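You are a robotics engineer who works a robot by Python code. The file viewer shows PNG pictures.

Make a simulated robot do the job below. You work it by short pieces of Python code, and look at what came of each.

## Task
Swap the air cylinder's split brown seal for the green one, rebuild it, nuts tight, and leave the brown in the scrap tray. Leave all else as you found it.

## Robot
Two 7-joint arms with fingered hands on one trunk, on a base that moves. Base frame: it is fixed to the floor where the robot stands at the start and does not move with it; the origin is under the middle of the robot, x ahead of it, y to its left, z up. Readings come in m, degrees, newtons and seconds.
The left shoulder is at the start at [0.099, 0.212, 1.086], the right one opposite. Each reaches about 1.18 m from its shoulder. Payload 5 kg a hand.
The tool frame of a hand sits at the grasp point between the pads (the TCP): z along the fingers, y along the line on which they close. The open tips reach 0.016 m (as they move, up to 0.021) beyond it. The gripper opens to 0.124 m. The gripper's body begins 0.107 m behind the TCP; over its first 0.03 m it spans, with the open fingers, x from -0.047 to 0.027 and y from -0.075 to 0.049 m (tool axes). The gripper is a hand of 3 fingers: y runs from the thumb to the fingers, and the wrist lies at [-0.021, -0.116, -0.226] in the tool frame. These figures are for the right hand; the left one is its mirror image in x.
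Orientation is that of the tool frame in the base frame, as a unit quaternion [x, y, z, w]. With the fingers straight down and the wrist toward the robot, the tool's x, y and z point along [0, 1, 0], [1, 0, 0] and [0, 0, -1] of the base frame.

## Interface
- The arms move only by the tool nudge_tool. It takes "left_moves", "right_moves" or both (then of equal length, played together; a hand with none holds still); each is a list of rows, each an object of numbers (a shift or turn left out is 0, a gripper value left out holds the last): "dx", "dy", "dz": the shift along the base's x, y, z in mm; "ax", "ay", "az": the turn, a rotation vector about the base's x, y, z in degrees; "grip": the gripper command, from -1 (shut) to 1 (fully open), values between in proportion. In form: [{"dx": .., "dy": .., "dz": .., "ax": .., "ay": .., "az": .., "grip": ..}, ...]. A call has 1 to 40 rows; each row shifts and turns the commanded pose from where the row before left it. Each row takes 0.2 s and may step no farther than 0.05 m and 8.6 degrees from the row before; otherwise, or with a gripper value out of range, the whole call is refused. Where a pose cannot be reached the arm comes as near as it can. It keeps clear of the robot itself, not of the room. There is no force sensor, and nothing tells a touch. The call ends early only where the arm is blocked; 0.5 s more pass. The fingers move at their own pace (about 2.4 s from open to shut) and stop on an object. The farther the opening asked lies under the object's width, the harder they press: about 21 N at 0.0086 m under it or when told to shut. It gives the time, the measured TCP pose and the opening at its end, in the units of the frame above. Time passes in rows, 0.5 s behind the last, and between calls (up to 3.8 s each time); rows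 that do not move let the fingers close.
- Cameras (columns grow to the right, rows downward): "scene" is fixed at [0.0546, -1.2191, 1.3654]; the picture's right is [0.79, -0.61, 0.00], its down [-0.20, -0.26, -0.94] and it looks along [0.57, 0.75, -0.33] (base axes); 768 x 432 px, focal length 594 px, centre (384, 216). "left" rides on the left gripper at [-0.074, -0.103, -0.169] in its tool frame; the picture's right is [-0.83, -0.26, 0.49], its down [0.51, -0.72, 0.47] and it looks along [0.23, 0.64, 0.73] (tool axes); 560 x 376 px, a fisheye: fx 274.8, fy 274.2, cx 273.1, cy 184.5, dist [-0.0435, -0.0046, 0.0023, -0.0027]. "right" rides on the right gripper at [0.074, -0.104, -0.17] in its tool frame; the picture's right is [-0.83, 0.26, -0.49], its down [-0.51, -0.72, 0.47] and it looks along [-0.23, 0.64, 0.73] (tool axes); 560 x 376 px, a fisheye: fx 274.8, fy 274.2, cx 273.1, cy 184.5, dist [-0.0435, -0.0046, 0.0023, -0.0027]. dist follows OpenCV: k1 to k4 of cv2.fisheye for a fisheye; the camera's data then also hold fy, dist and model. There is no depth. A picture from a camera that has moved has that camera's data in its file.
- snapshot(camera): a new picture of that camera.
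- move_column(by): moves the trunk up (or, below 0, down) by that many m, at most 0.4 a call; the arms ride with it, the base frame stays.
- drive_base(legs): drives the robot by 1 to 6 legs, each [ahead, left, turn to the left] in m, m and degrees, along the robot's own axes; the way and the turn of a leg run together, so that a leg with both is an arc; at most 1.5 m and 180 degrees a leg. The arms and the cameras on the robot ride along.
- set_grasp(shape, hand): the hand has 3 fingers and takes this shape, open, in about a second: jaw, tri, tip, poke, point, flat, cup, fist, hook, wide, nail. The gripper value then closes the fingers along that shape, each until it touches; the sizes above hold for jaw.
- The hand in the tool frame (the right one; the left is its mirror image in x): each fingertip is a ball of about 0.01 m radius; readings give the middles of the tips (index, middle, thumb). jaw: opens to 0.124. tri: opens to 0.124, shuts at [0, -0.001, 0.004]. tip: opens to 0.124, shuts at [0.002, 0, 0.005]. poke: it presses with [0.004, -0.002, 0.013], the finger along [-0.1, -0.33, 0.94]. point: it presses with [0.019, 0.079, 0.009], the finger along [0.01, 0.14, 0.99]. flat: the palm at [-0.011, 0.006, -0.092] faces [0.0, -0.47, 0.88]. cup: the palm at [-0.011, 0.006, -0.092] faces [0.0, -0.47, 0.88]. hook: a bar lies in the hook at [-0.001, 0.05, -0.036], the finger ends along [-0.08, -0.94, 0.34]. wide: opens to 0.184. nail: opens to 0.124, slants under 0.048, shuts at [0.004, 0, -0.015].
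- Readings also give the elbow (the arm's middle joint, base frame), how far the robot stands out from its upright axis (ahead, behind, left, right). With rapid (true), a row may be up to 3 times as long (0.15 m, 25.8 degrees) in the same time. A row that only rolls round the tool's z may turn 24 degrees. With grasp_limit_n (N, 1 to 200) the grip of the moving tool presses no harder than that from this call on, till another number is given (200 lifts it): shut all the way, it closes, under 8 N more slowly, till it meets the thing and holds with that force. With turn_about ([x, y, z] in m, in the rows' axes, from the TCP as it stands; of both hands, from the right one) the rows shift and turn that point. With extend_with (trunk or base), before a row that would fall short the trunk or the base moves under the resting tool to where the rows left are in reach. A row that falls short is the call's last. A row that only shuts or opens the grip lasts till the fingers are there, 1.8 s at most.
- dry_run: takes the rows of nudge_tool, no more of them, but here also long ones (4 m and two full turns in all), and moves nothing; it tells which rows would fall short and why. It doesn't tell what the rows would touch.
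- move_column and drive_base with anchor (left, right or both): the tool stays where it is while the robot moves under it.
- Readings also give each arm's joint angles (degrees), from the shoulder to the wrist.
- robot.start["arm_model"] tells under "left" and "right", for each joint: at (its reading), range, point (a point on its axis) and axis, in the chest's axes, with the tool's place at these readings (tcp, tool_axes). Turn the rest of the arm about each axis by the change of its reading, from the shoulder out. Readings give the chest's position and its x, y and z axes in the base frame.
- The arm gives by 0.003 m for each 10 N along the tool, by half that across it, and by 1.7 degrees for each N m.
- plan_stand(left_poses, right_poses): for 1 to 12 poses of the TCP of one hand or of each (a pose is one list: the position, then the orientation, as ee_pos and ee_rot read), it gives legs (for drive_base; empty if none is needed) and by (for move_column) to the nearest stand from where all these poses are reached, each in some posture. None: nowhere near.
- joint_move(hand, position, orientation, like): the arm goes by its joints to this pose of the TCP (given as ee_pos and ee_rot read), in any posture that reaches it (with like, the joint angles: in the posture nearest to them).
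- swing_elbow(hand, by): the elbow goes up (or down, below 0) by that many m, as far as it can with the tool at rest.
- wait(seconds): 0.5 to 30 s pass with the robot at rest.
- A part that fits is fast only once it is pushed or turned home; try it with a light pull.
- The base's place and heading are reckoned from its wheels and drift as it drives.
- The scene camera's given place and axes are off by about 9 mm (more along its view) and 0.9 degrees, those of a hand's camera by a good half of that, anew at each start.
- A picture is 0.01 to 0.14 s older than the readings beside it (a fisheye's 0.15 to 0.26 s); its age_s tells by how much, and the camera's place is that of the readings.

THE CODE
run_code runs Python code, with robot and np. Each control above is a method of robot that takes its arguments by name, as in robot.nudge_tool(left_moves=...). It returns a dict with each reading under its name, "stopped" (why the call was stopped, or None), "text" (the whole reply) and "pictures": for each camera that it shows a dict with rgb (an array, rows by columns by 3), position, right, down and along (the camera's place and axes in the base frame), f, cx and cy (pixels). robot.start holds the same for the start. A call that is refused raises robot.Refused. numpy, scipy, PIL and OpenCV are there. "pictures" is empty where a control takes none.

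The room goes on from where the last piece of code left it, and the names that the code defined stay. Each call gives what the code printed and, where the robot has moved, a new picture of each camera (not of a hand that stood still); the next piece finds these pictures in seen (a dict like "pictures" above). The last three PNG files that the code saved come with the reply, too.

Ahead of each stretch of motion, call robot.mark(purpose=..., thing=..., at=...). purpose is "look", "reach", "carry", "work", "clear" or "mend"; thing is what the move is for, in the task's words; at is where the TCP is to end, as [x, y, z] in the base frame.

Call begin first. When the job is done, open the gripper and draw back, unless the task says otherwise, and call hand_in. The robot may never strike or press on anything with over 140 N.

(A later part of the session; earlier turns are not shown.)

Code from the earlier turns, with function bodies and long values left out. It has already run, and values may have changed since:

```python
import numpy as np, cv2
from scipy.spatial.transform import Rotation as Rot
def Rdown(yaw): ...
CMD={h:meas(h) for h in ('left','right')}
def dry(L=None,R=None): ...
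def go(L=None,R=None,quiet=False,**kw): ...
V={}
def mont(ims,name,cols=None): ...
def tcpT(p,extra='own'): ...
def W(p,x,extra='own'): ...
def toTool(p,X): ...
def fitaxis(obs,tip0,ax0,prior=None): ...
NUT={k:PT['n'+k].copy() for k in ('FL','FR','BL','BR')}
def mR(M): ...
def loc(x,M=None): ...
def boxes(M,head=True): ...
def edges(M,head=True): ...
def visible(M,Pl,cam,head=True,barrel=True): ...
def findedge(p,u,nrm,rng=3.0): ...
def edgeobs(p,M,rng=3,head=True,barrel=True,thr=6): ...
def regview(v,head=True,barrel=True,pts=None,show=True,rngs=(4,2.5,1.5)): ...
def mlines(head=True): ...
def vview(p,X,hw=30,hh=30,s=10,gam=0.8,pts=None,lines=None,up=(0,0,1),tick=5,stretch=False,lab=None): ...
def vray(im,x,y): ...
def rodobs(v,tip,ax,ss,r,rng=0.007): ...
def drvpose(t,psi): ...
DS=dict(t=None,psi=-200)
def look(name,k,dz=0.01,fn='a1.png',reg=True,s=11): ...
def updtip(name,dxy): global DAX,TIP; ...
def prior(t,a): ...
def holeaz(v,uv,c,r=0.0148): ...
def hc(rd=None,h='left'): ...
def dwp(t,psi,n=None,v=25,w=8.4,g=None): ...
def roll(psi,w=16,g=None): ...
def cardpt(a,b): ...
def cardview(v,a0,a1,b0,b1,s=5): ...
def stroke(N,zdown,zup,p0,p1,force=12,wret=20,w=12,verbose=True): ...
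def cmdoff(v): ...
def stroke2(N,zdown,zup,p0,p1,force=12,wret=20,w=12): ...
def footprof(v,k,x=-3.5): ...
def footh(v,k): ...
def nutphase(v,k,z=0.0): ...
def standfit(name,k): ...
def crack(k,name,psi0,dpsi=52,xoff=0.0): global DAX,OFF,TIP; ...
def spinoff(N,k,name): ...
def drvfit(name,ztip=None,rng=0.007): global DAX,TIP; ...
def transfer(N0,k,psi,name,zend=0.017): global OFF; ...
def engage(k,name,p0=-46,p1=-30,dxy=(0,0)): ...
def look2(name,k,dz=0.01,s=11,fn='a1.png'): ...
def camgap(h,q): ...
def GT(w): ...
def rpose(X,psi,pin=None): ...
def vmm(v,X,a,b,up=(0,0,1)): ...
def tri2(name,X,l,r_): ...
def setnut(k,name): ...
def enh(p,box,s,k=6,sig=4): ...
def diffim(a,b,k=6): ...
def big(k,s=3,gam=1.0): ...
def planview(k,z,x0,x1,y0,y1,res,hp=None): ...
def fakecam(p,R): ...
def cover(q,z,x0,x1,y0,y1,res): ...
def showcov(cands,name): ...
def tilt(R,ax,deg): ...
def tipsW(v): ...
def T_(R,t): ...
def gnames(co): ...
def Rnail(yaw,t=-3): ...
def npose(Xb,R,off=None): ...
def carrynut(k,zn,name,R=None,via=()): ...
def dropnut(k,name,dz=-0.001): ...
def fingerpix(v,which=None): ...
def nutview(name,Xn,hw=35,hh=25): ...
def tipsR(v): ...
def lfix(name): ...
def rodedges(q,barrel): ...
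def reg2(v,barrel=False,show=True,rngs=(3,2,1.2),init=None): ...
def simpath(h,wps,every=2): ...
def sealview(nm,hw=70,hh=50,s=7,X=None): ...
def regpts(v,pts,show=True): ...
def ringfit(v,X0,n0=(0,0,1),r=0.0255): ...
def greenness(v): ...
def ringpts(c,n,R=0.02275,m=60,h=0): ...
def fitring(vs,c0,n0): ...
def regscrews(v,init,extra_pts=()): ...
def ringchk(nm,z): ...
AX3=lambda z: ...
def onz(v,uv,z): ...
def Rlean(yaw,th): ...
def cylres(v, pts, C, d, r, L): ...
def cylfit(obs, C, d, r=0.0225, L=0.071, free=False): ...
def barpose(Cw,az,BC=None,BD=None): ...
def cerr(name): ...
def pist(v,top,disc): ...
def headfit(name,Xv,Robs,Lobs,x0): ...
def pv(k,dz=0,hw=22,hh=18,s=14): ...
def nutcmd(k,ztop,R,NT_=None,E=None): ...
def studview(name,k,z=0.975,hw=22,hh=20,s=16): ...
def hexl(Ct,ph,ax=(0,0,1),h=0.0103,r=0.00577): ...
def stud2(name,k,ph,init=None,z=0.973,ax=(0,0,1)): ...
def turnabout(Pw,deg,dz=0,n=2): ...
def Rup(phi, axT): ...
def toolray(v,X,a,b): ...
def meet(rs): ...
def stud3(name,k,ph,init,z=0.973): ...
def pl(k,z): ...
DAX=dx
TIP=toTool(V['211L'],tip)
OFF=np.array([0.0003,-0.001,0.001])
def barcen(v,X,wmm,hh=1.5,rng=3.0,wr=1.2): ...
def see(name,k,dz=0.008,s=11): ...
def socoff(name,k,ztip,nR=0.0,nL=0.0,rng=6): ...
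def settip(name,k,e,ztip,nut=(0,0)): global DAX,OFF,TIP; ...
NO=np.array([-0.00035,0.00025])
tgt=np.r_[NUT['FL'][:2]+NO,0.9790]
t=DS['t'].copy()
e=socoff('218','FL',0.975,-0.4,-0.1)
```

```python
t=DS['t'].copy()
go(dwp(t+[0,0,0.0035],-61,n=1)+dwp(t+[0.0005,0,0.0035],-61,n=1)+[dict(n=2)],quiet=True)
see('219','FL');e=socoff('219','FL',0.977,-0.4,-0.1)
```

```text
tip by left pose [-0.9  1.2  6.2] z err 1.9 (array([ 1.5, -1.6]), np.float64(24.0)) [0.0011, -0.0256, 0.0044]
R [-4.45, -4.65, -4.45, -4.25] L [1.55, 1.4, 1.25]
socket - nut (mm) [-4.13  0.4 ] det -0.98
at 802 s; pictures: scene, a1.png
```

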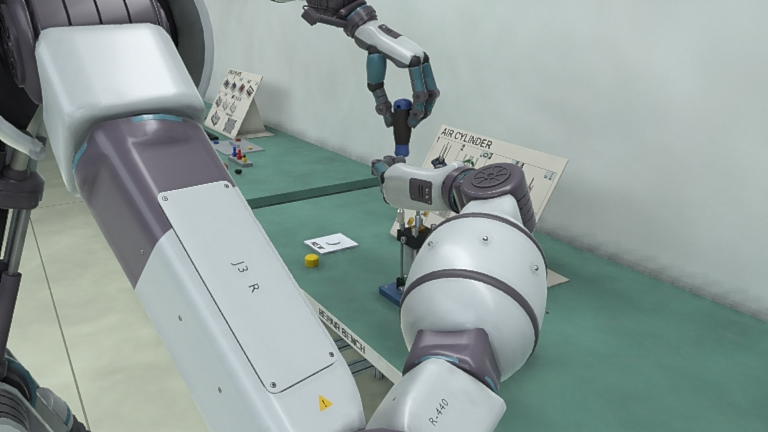

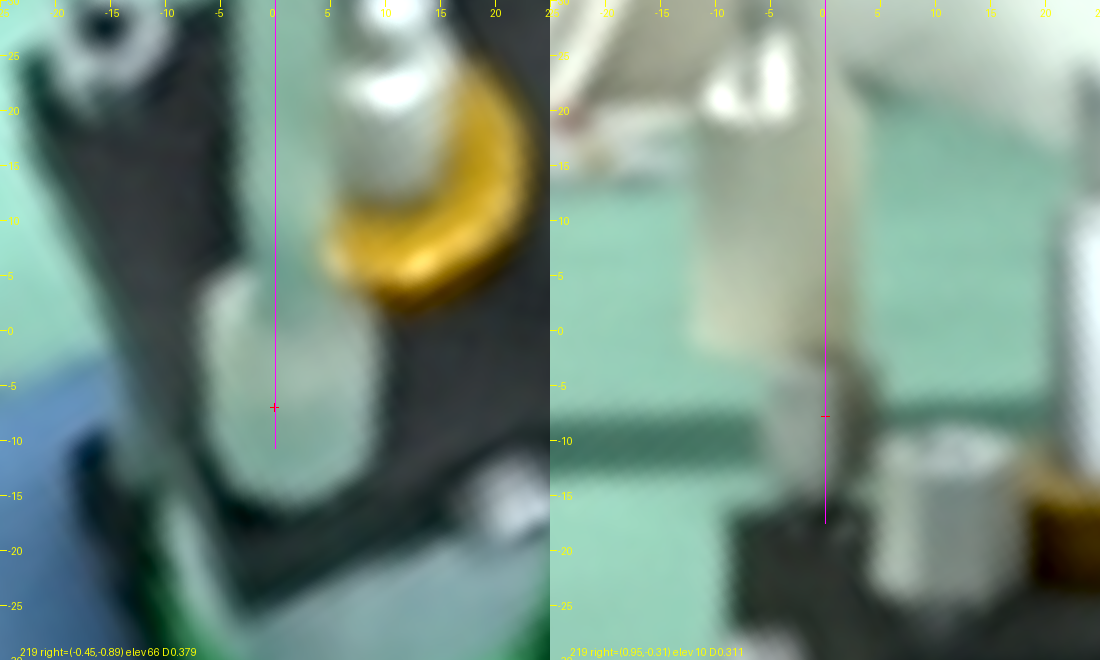

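```python
settip('219','FL',e,0.977,NO)
go(dwp(np.r_[NUT['FL'][:2]+NO,0.9775],-61,n=2)+[dict(n=2)],quiet=True)
see('220','FL');e=socoff('220','FL',0.977,-0.4,-0.1)
```

```text
TIP [-0.0134 -0.0214  0.1937] DAX [ 0.0779  0.1034 -0.9916] OFF [0.0003 0.0007 0.0005] lean [1.4 0. ]
tip by left pose [-0.7  0.6  6.8] z err 1.2 (array([ 1.5, -1.6]), np.float64(24.0)) [0.0011, -0.0256, 0.0044]
R [-1.05, -1.3, -1.4, -0.95] L [-0.35, -0.35, -0.3]
socket - nut (mm) [-0.63  0.58] det -0.99
at 803 s; pictures: scene, a1.png
```

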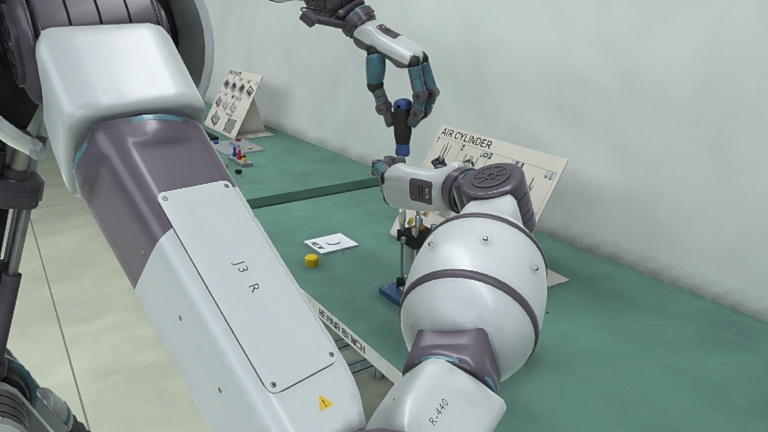

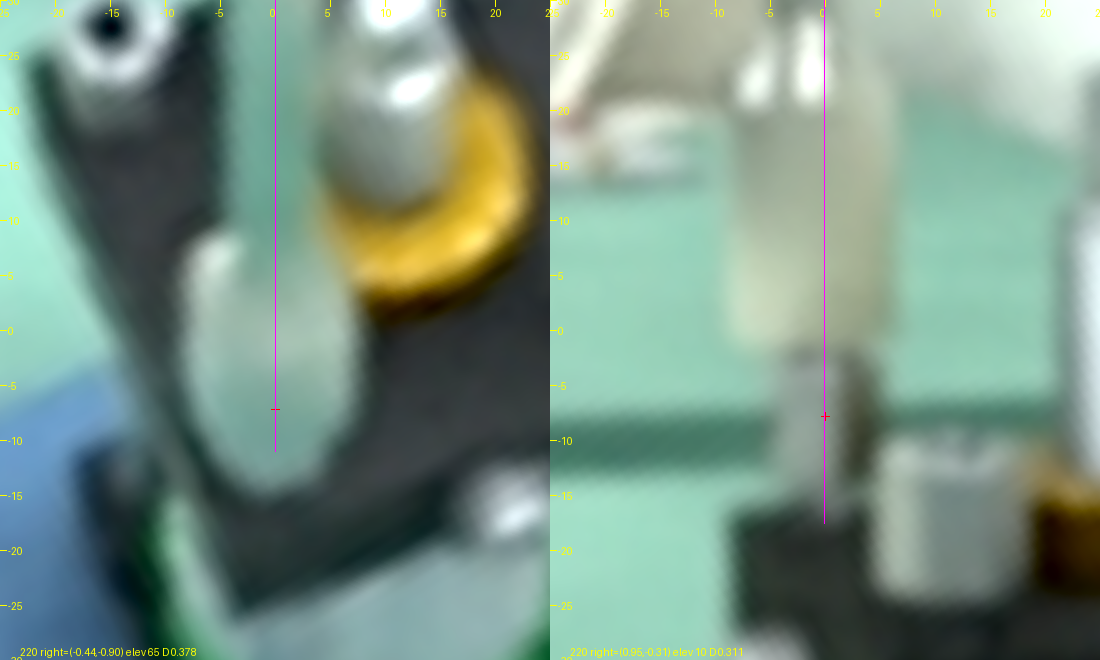

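```python
X=NUT['FL']
for nm in ('211','212','213','216','217','219','220'):
    print(nm,[tuple(map(float,barcen(nm+'R',X+[0,0,z],11,wr=0.7,hh=1.0)[:2])) for z in (0.002,0.0,-0.002)])
print(nutphase('211L','FL',0.004),nutphase('211L','FL',0.002))
mont([vview(nm+'R',X,10,12,20,stretch=True,lab=nm,tick=2) for nm in ('211','212','217','220')]+[vview('211L',X+[0,0,0.004],10,12,20,stretch=True,tick=2)],'a1.png',cols=5) if False else None
mont([vview(nm+'R',X,9,12,20,stretch=True,lab=nm,tick=2) for nm in ('211','212','217','220')]+[vview('211L',X+[0,0,0.004],9,12,20,stretch=True,tick=2)],'a1.png')
```

```text
211 [(0.25, 10.3), (0.15, 10.3), (-0.7, 11.2)]
212 [(-0.4, 10.6), (-0.1, 10.8), (-0.6, 11.0)]
213 [(-0.15, 10.5), (-0.25, 10.5), (-0.35, 10.3)]
216 [(0.15, 10.3), (-0.5, 10.6), (-0.45, 10.3)]
217 [(-0.15, 10.3), (-0.75, 10.3), (-0.6, 10.8)]
219 [(-0.25, 10.3), (-0.6, 11.0), (-0.5, 10.6)]
220 [(0.15, 10.3), (0.1, 10.6), (-0.1, 10.4)]
(np.float64(27.0), np.float64(0.9)) (np.float64(25.4), np.float64(2.0))
at 803 s; pictures: a1.png
```

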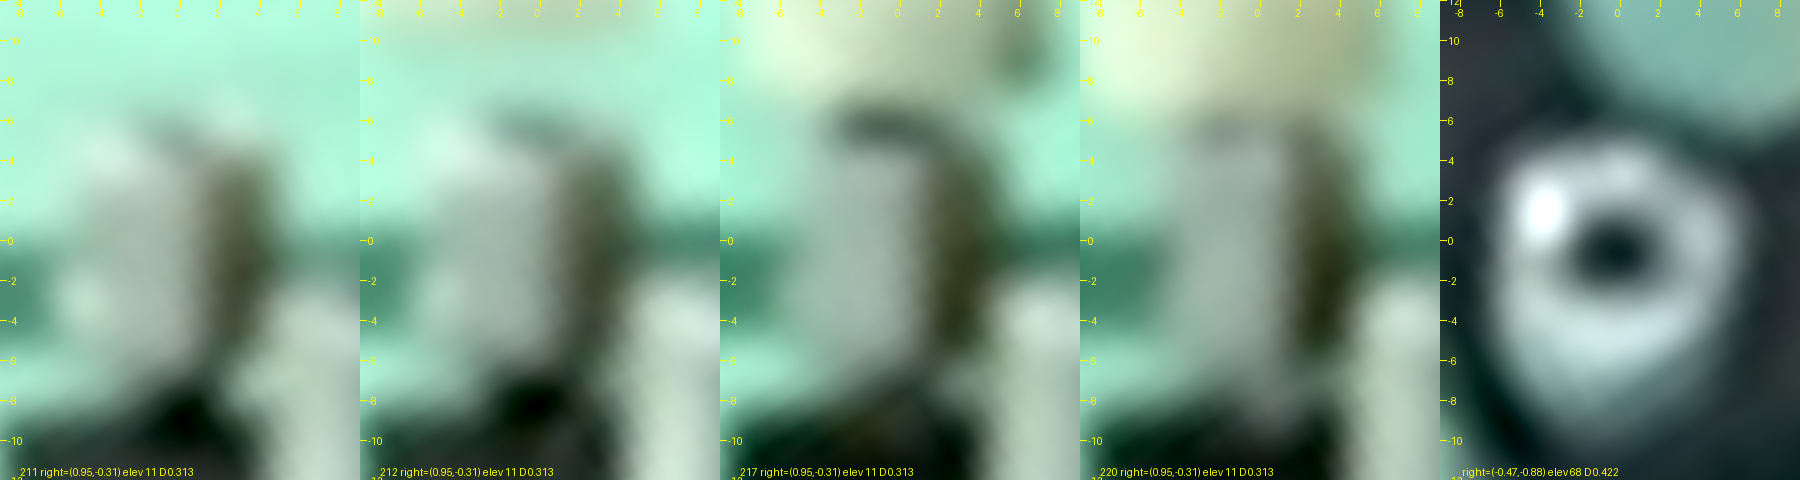

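```python
def socoff2(name,k,ztip,nL=-0.1,zs=(0.002,0.0,-0.002),w=0.6,n0=-0.3):
    n=np.median([barcen(name+'R',NUT[k]+[0,0,z],10.8,wr=0.8,hh=1.0)[0] for z in zs]);print('nut in R',n)
    return socoff(name,k,ztip,w*n+(1-w)*n0,nL)
go(dwp(DS['t']+[0.0009,-0.0006,-0.0005],-56,n=1)+[dict(n=2)],quiet=True)
see('221','FL');e=socoff2('221','FL',0.977)
```

```text
tip by left pose [ 0.1 -0.7  6. ] z err -0.3 (array([ 1.5, -1.6]), np.float64(24.0)) [0.0011, -0.0256, 0.0044]
nut in R -0.45
R [1.1, 1.25, 1.1, 0.85] L [0.2, 0.15, 0.25]
socket - nut (mm) [ 1.31 -0.81] det -1.0
at 803 s; pictures: scene, left, a1.png
```

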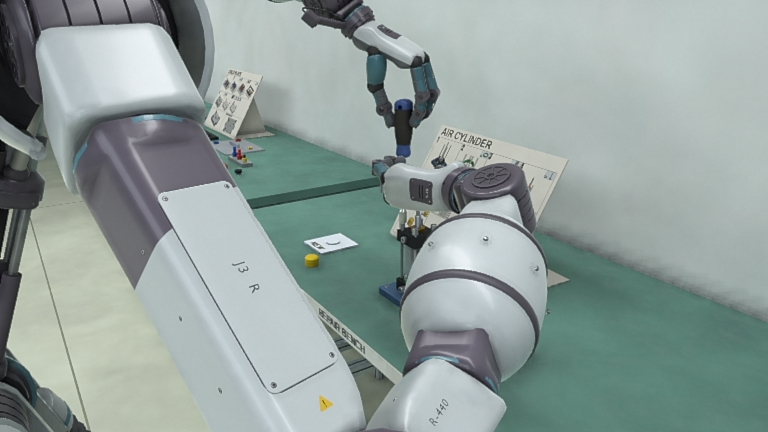

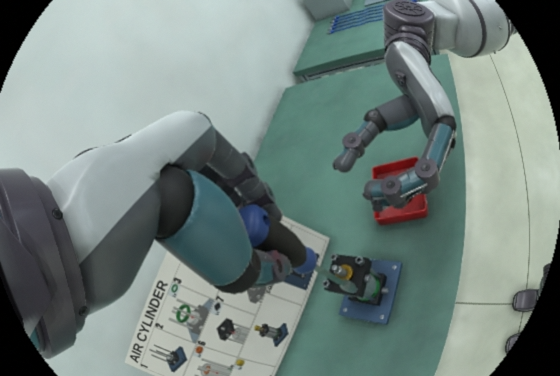

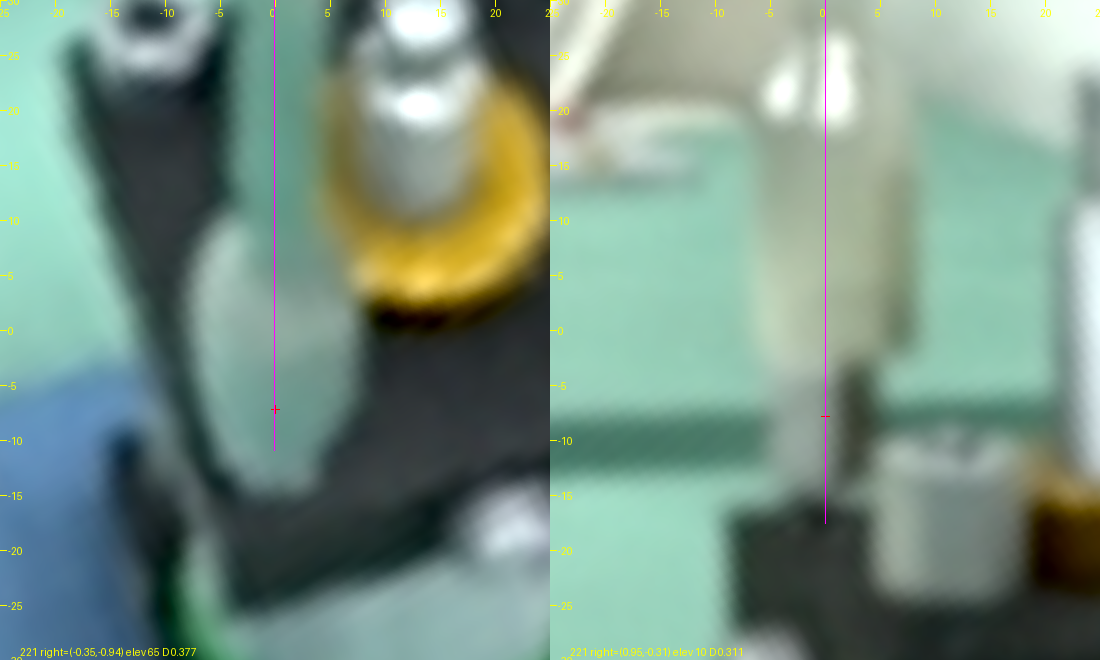

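```python
go(dwp(DS['t']+[-0.0007,0.0004,0.0],-56,n=1)+[dict(n=1)],quiet=True)
see('222','FL');e=socoff2('222','FL',0.977)
```

```text
tip by left pose [0.1 0.1 5.8] z err -0.3 (array([ 1.5, -1.6]), np.float64(24.0)) [0.0011, -0.0256, 0.0044]
nut in R -0.15
R [-0.05, -0.15, -0.05, -0.0] L [-0.0, 0.1, -0.05]
socket - nut (mm) [ 0.12 -0.15] det -1.0
at 804 s; pictures: scene, a1.png
```

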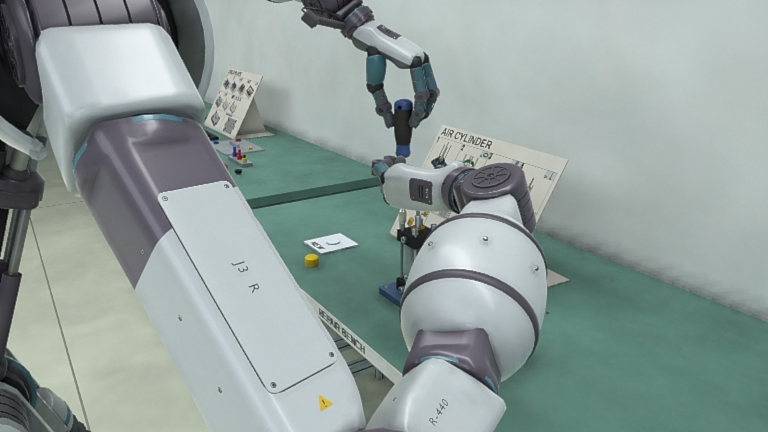

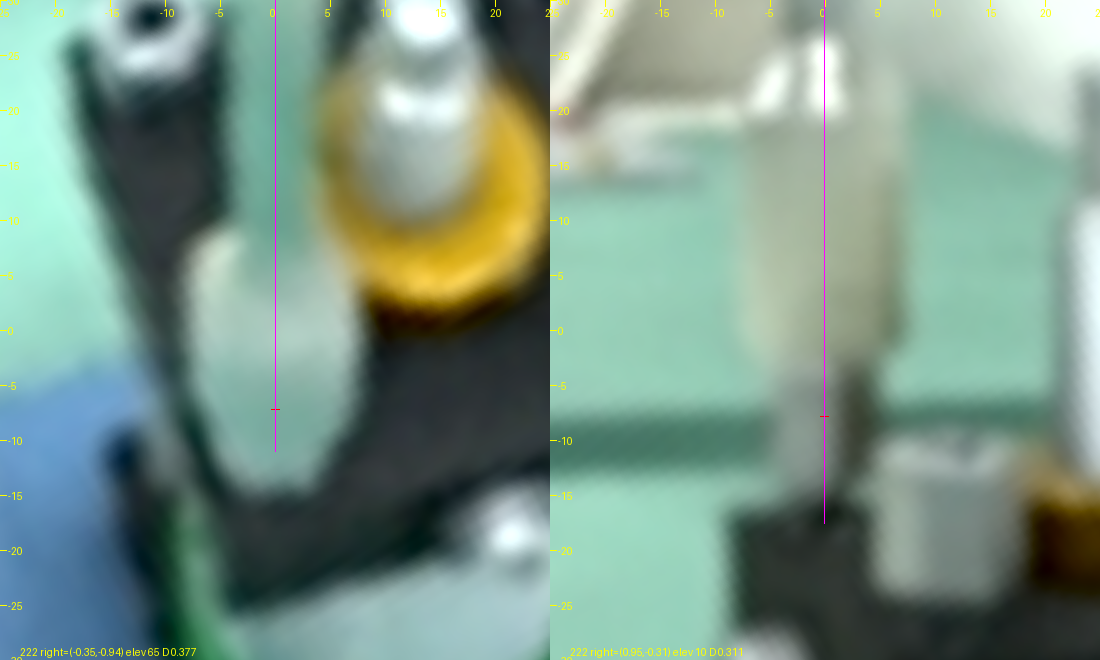

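```python
go(dwp(DS['t']+[0,0,-0.004],-56,n=1)+[dict(n=1)],quiet=True)
see('223','FL');e=socoff('223','FL',0.973,-0.3,-0.1)
```

```text
tip by left pose [-1.  -0.5  4. ] z err 3.2 (array([ 1.5, -1.6]), np.float64(24.0)) [0.0011, -0.0256, 0.0044]
R [1.25, 0.65, 0.55, 0.65] L [0.45, 0.35, 0.45]
socket - nut (mm) [ 0.72 -0.85] det -1.0
at 805 s; pictures: scene, a1.png
```

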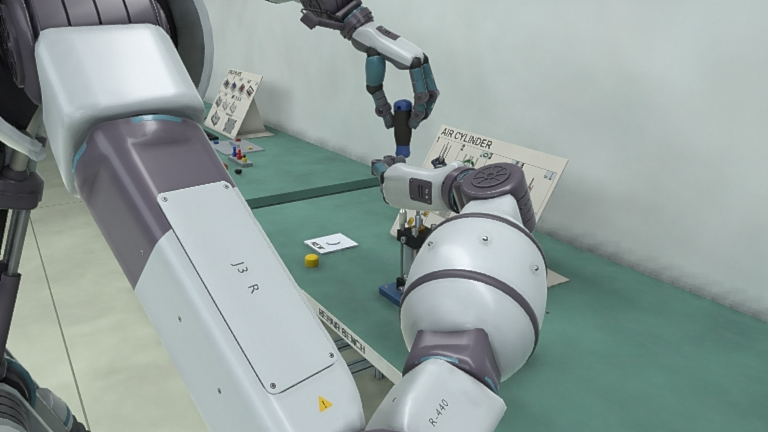

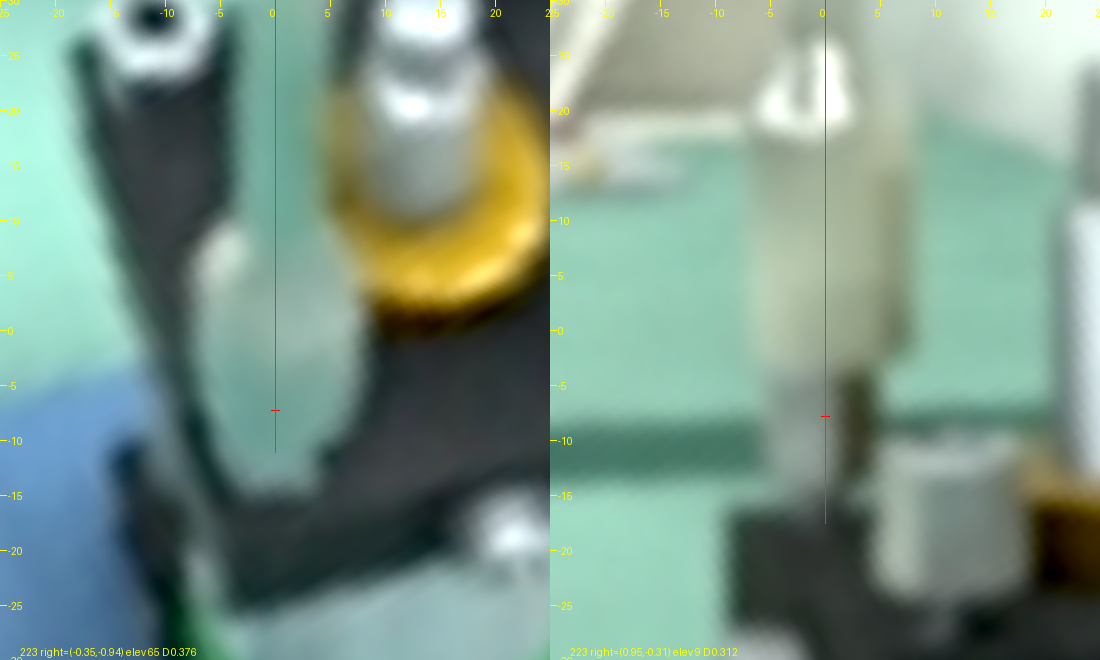

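```python
v='223L';tip=W(V[v],TIP);ax=W(V[v],TIP+DAX)-tip
ims=[vview(v,tip+ax*0.21,30,30,10,stretch=True,lab=v)]
for v in ('60L','63L','64L'):
    T=tcpT(V[v]);ims.append(vview(v,W(V[v],[0,0,0.194-0.21]),30,30,10,stretch=True,lab=v));print(v,np.degrees(np.arctan2(T[1,1],T[0,1])))
mont(ims,'a1.png',cols=2)
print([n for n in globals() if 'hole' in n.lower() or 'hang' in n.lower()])
```

```text
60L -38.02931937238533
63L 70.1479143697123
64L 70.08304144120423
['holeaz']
at 805 s; pictures: a1.png
```

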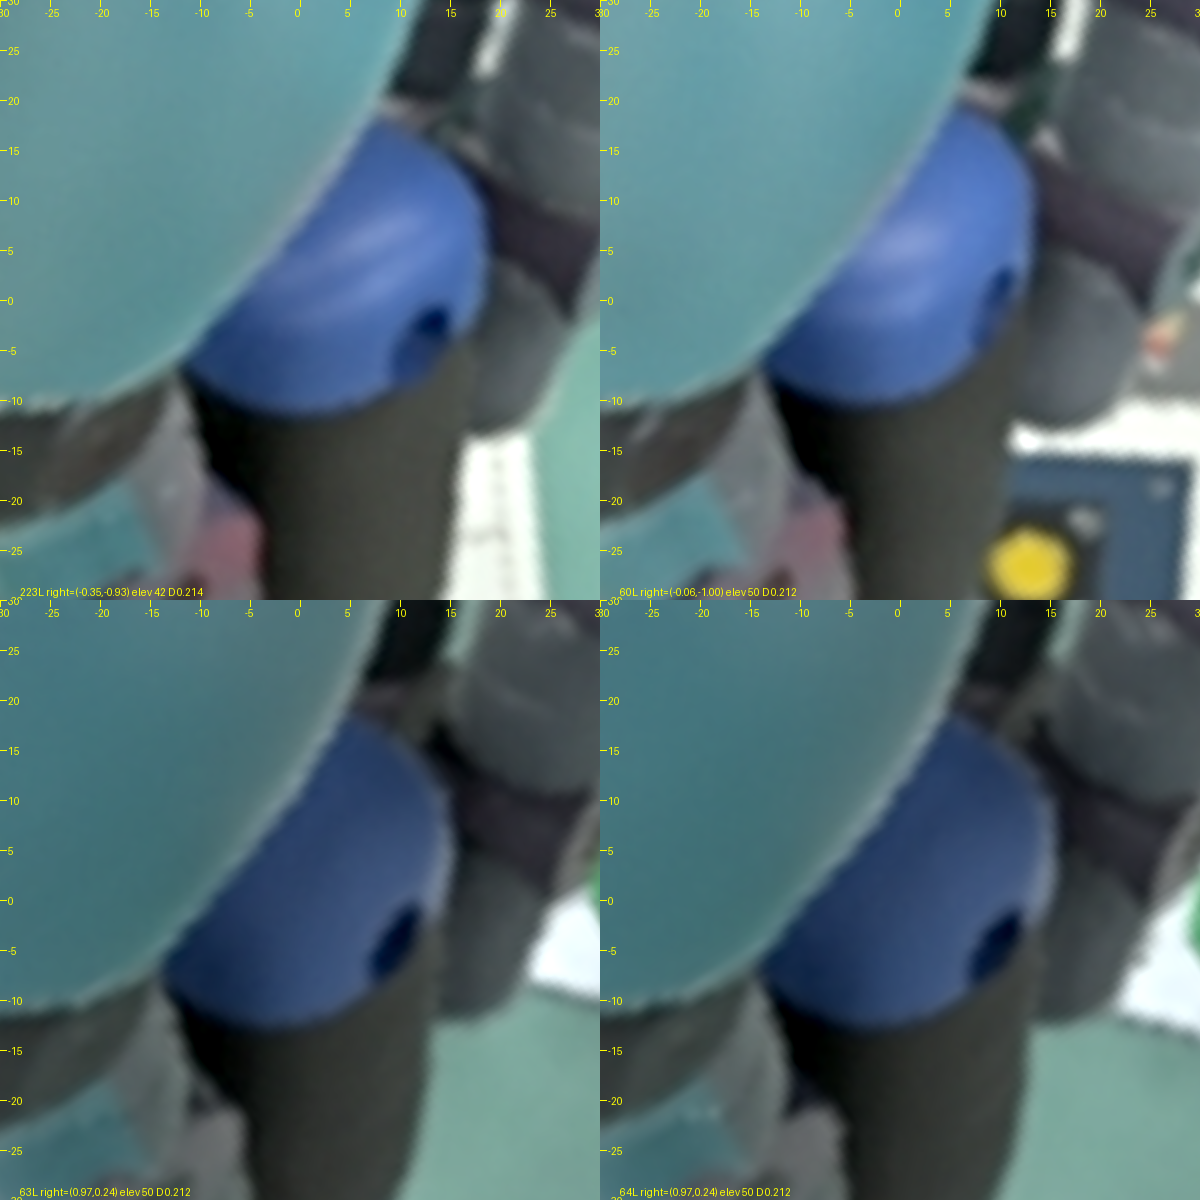

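```python
for n_ in ['27','28','29','33a','38','39','40','41','42','43','46','47','48','49','50','51','52','53','57','58','59','60','61','62']:
    if n_+'L' in V:
        v=V[n_+'L'];T=tcpT(v);print(n_,'psi',round(np.degrees(np.arctan2(T[1,1],T[0,1])),1),'tcp',np.round(T[:3,3],4),'cmdz',round(v['cmd']['left'][0][2],4))
```

```text
27 psi -90.1 tcp [ 0.7263 -0.4303  1.1607] cmdz 1.1605
28 psi 49.8 tcp [ 0.7299 -0.4312  1.1608] cmdz 1.1605
29 psi 60.1 tcp [ 0.7283 -0.4288  1.1623] cmdz 1.1625
38 psi -44.8 tcp [ 0.7697 -0.4323  1.1775] cmdz 1.176
39 psi -44.8 tcp [ 0.7683 -0.44    1.1692] cmdz 1.1677
40 psi -25.0 tcp [ 0.7725 -0.4375  1.1635] cmdz 1.1627
41 psi -27.7 tcp [ 0.7715 -0.4383  1.1614] cmdz 1.1567
42 psi -45.7 tcp [ 0.7694 -0.4399  1.1596] cmdz 1.1587
43 psi -43.0 tcp [ 0.7686 -0.4396  1.1562] cmdz 1.1557
46 psi -46.1 tcp [ 0.7735 -0.3907  1.1732] cmdz 1.1723
47 psi -30.1 tcp [ 0.7695 -0.3947  1.1639] cmdz 1.1588
48 psi -46.0 tcp [ 0.7697 -0.3922  1.1654] cmdz 1.1623
49 psi -40.0 tcp [ 0.7693 -0.3928  1.1694] cmdz 1.1678
50 psi -40.0 tcp [ 0.7694 -0.3922  1.1666] cmdz 1.1664
51 psi -36.0 tcp [ 0.7684 -0.3945  1.1649] cmdz 1.1624
52 psi -59.7 tcp [ 0.7697 -0.3928  1.1639] cmdz 1.1624
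53 psi -50.1 tcp [ 0.7684 -0.3935  1.157 ] cmdz 1.1574
57 psi -42.1 tcp [ 0.7318 -0.3874  1.172 ] cmdz 1.1693
58 psi -39.0 tcp [ 0.7273 -0.3943  1.1645] cmdz 1.1632
59 psi -39.1 tcp [ 0.7272 -0.3918  1.1663] cmdz 1.1657
60 psi -38.0 tcp [ 0.7285 -0.3927  1.1616] cmdz 1.1602
61 psi -37.8 tcp [ 0.7288 -0.3919  1.1548] cmdz 1.1537
62 psi 14.1 tcp [ 0.7299 -0.387   1.1556] cmdz 1.155
at 805 s; pictures: none, as the robot has not moved
```

```python
ims=[]
for v in ('42L','43L','53L','61L','222L','223L'):
    g_=np.r_[hc(V[v]['read'])[0]/1000,0.004];X=W(V[v],g_)+[0,0,0.02]
    ims.append(vview(v,X,22,16,14,stretch=True,lab=v,tick=2))
mont(ims,'a1.png',cols=3)
```

```text
at 805 s; pictures: a1.png
```

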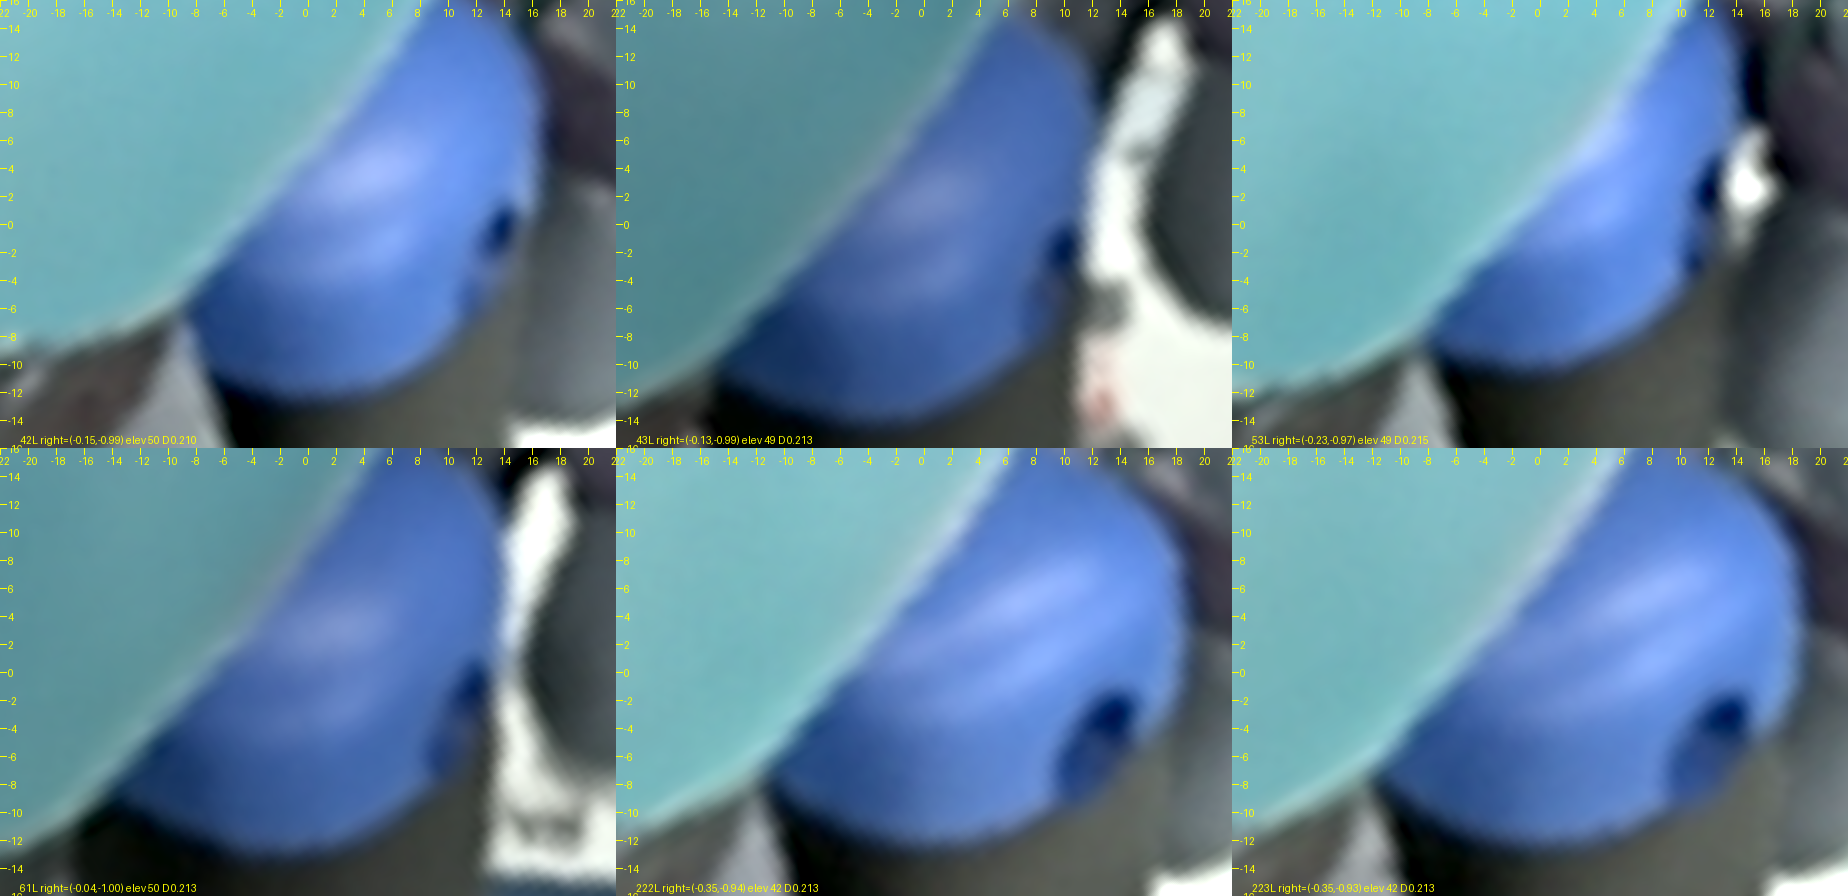

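```python
go(dwp(DS['t']+[0,0,0.001],-76,w=7)+[dict(n=1)],quiet=True)
see('224','FL');e=socoff('224','FL',0.974,-0.3,-0.1)
```

```text
tip by left pose [ 0.7 -0.1  4.7] z err 2.1 (array([ 1.5, -1.6]), np.float64(24.0)) [0.0011, -0.0256, 0.0044]
R [2.6, 2.6, 2.8, 2.5] L [-1.7, -1.6, -1.7]
socket - nut (mm) [ 2.92 -0.4 ] det -0.92
at 806 s; pictures: scene, left, a1.png
```

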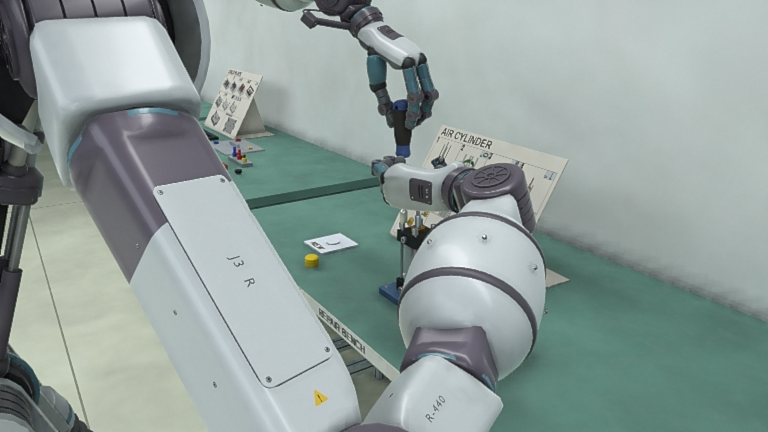

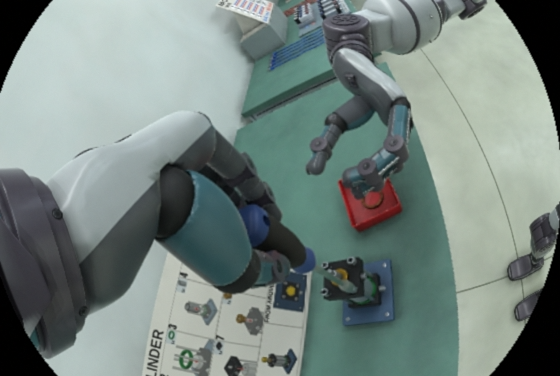

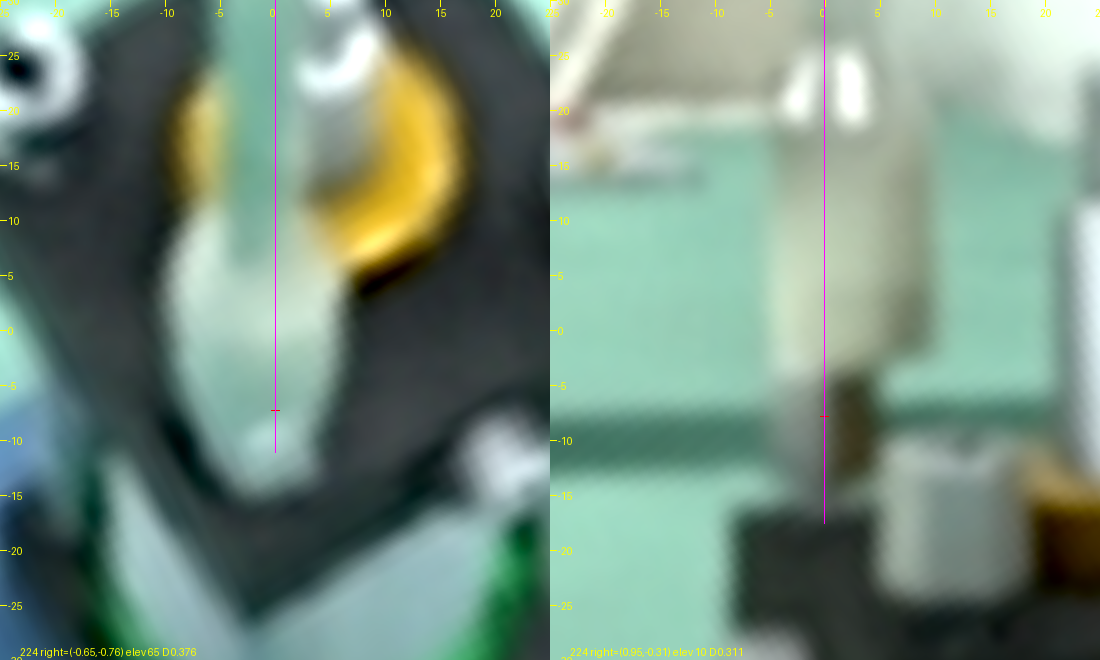

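```python
go(dwp(DS['t']+[-0.0012,0.0004,0.0],-54,w=5.5)+[dict(n=1)],quiet=True)
see('225','FL');e=socoff('225','FL',0.974,-0.3,-0.1)
```

```text
tip by left pose [-2.3  0.6  4.4] z err 1.5 (array([ 1.1, -2. ]), np.float64(24.3)) [-0.0006, -0.0262, 0.0041]
R [1.5, 1.7, 1.35, 1.5] L [-0.3, -0.5, -0.6]
socket - nut (mm) [ 1.83 -0.2 ] det -1.0
at 807 s; pictures: scene, left, a1.png
```

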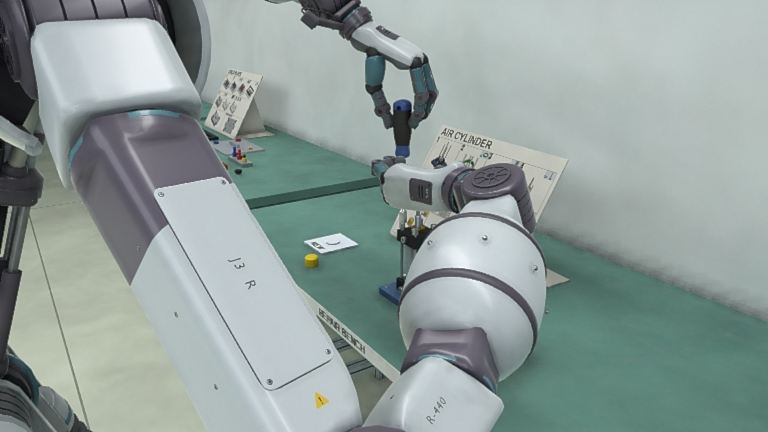

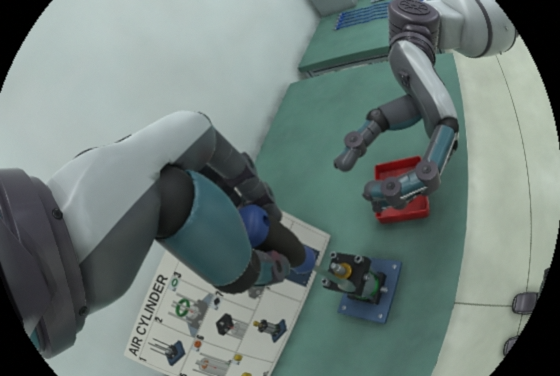

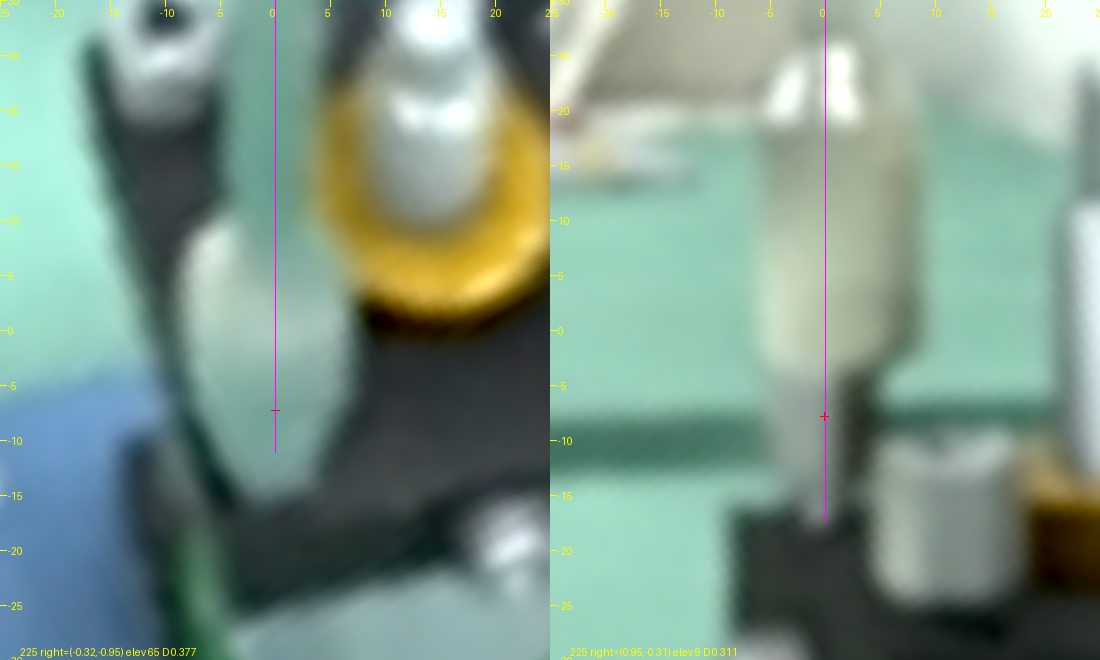

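```python
DS['lean']=np.zeros(2)
def drvpose2(t,psi,lean):
    c=np.cross(DAX/np.linalg.norm(DAX),[0,0,-1.]);R=Rot.from_rotvec(np.radians([-lean[1],lean[0],0]))*Rdown(psi)*Rot.from_rotvec(c)
    return np.array(t)-R.apply(TIP)-OFF,R
def dwp2(t,psi,lean,n):
    t0,p0,l0=DS['t'],DS['psi'],DS['lean'];t=np.array(t,float);lean=np.array(lean,float);out=[]
    for i in range(1,n+1):
        s=i/n;p,R=drvpose2(t0+(t-t0)*s,p0+(psi-p0)*s,l0+(lean-l0)*s);out.append(dict(p=p,R=R,n=1))
    DS.update(t=t,psi=psi,lean=lean);return out
settip('225','FL',e,0.9758,NO)
OFF[2]=0.0
DS['lean']=np.array([-1.2,0.2]);DS['t'][2]=0.9745
print(drvpose2(DS['t'],-54,DS['lean'])[0],CMD['left'][0])
sv=dict(DS)
wL=dwp2(np.r_[NUT['FL'][:2]+NO+[0.0012,0],0.9745],-52,[7,-0.6],4)+dwp2(np.r_[NUT['FL'][:2]+NO+[-0.0015,0],0.9738],-50,[7,-0.6],2)+[dict(n=1)]
print([np.round(w['p'],4) for w in wL if 'p' in w]);dry(L=wL)
```

```text
TIP [-0.0106 -0.0187  0.1936] DAX [ 0.0614  0.0877 -0.9943] OFF [-0.0004  0.0004  0.0017] lean [-1.2  0. ]
[ 0.7277 -0.3903  1.1692] [ 0.7276 -0.3908  1.1688]
[array([ 0.7345, -0.3909,  1.1692]), array([ 0.7414, -0.3915,  1.169 ]), array([ 0.7482, -0.3922,  1.1685]), array([ 0.755 , -0.3928,  1.1678]), array([ 0.7537, -0.3928,  1.1674]), array([ 0.7523, -0.3928,  1.1671])]
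7 rows: every row is in reach
left fingertips at the last pose, as now bent (base frame): [[0.759, -0.414, 1.163], [0.776, -0.396, 1.163], [0.736, -0.373, 1.164]]
at 807 s; pictures: scene
```

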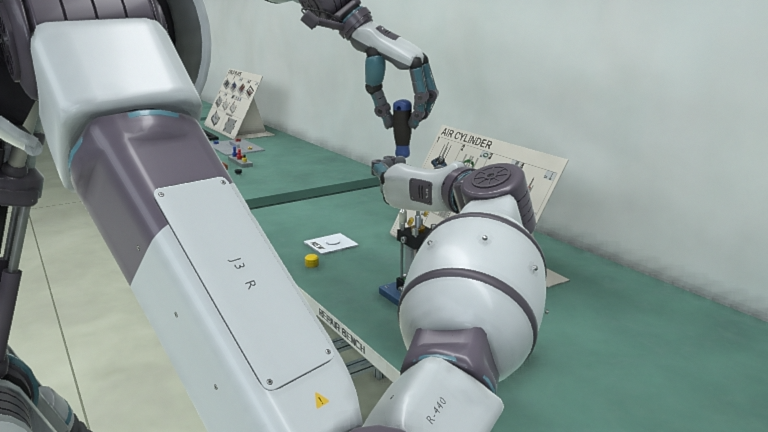

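```python
go(L=wL,quiet=True)
see('226','FL');e=socoff('226','FL',0.972,-0.3,-0.1)
```

```text
tip by left pose [ 0.2 -0.7  6. ] z err 2.9 (array([ 1.1, -2. ]), np.float64(24.3)) [-0.0006, -0.0262, 0.0041]
R [1.2, 1.5, 2.1, 2.1] L [-0.9, -1.25, -1.35]
socket - nut (mm) [2.33 0.38] det -1.0
at 808 s; pictures: scene, left, a1.png
```

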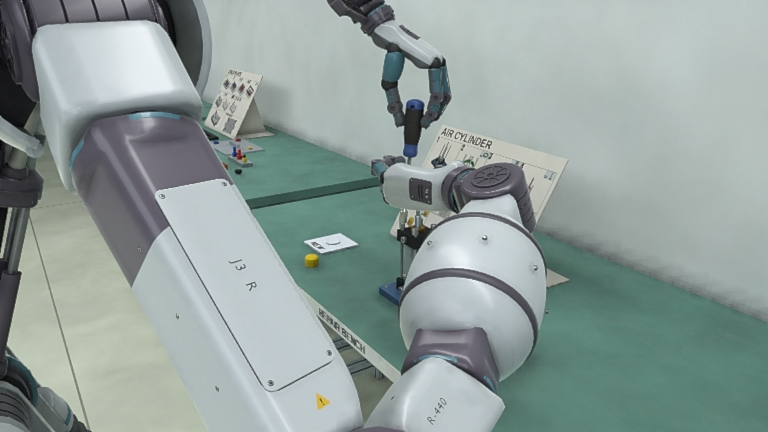

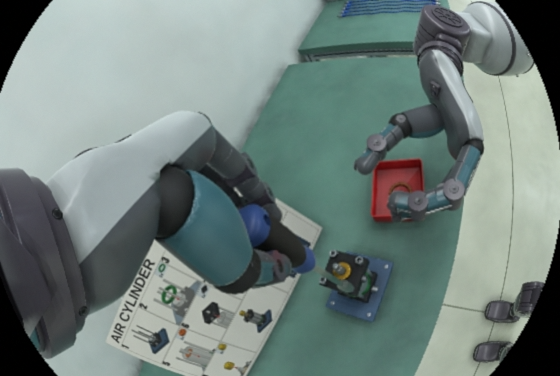

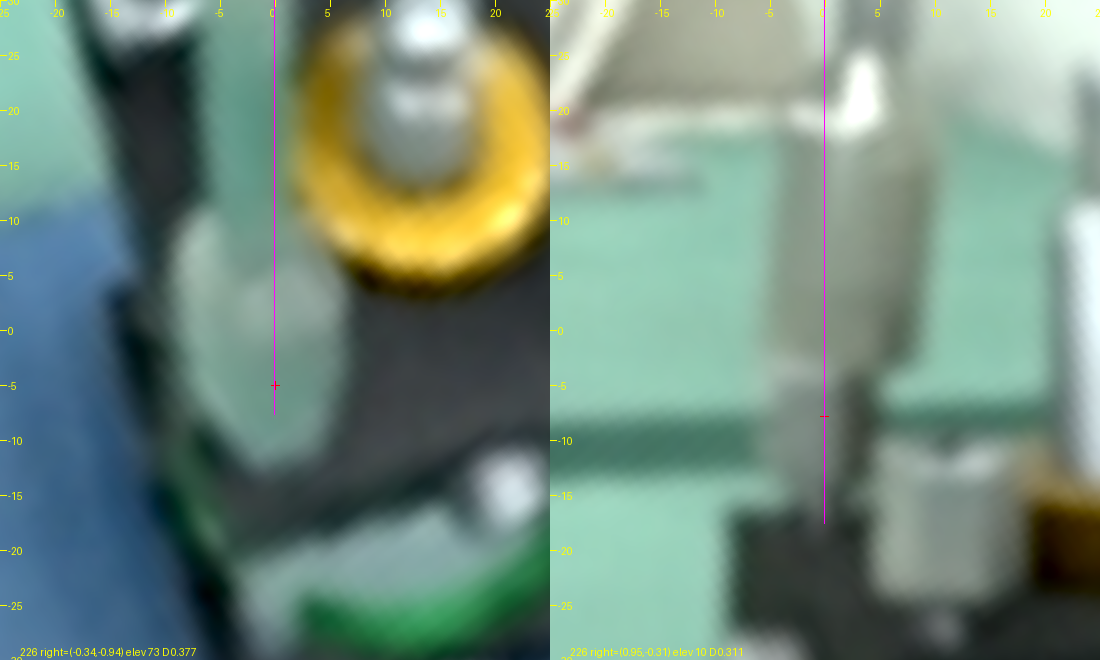

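```python
c=NUT['FL'][:2]+NO
wL=dwp2(np.r_[c+[-0.003,0],0.9742],-58,[7,-0.6],2)+dwp2(np.r_[c+[-0.004,0],0.9742],-44,[7,-0.6],3)+dwp2(np.r_[c+[-0.004,0],0.9742],-52,[7,-0.6],2)+[dict(n=1)]
go(L=wL,quiet=True)
see('227','FL');e=socoff('227','FL',0.972,-0.3,-0.1)
```

```text
tip by left pose [-2.5  0.2  4.3] z err 1.9 (array([ 1.4, -2.2]), np.float64(24.2)) [0.0007, -0.0263, 0.0039]
R [0.2, 0.1, 0.6, 0.9] L [-0.55, -0.7, -0.85]
socket - nut (mm) [0.84 0.32] det -1.0
at 810 s; pictures: scene, a1.png
```

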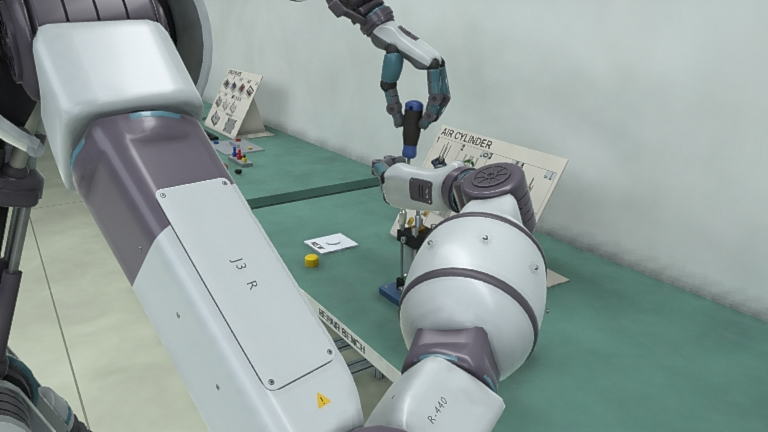

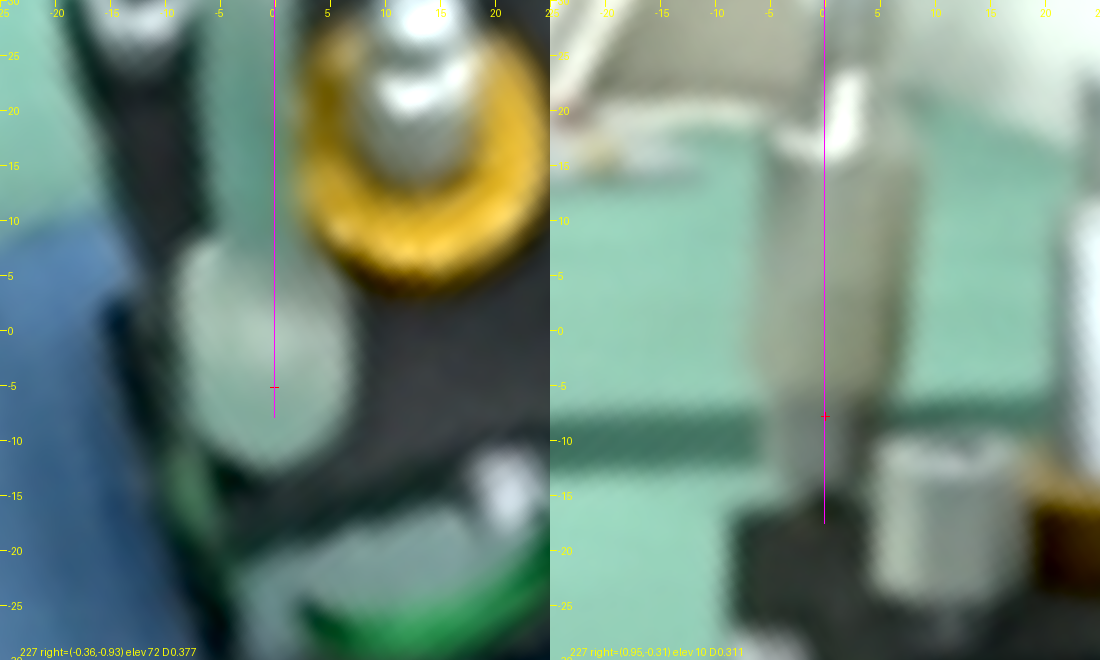

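```python
settip('227','FL',np.zeros(2),0.9738,NO);OFF[2]=0.0008
DS['lean']=np.array([6.5,-0.6])
wL=dwp2(np.r_[c,0.9725],-52,[3.5,-0.3],2)+dwp2(np.r_[c,0.9675],-52,[0,0],3)+[dict(n=1)]
print([np.round(w['p'],4) for w in wL if 'p' in w],CMD['left'][0])
go(L=wL,quiet=True)
see('228','FL')
```

```text
TIP [-0.0089 -0.0175  0.1948] DAX [ 0.0535  0.0796 -0.9954] OFF [0.0006 0.0004 0.001 ] lean [ 6.2 -0.5]
[array([ 0.746 , -0.3927,  1.1674]), array([ 0.7408, -0.3922,  1.1671]), array([ 0.7369, -0.3918,  1.1657]), array([ 0.7329, -0.3915,  1.1641]), array([ 0.7289, -0.3912,  1.1625])] [ 0.7498 -0.3928  1.1675]
tip by left pose [-0.6  0.5 -2.5] z err 1.5 (array([ 1.4, -2.2]), np.float64(24.2)) [0.0004, -0.0264, 0.0045]
at 812 s; pictures: scene, left, a1.png
```

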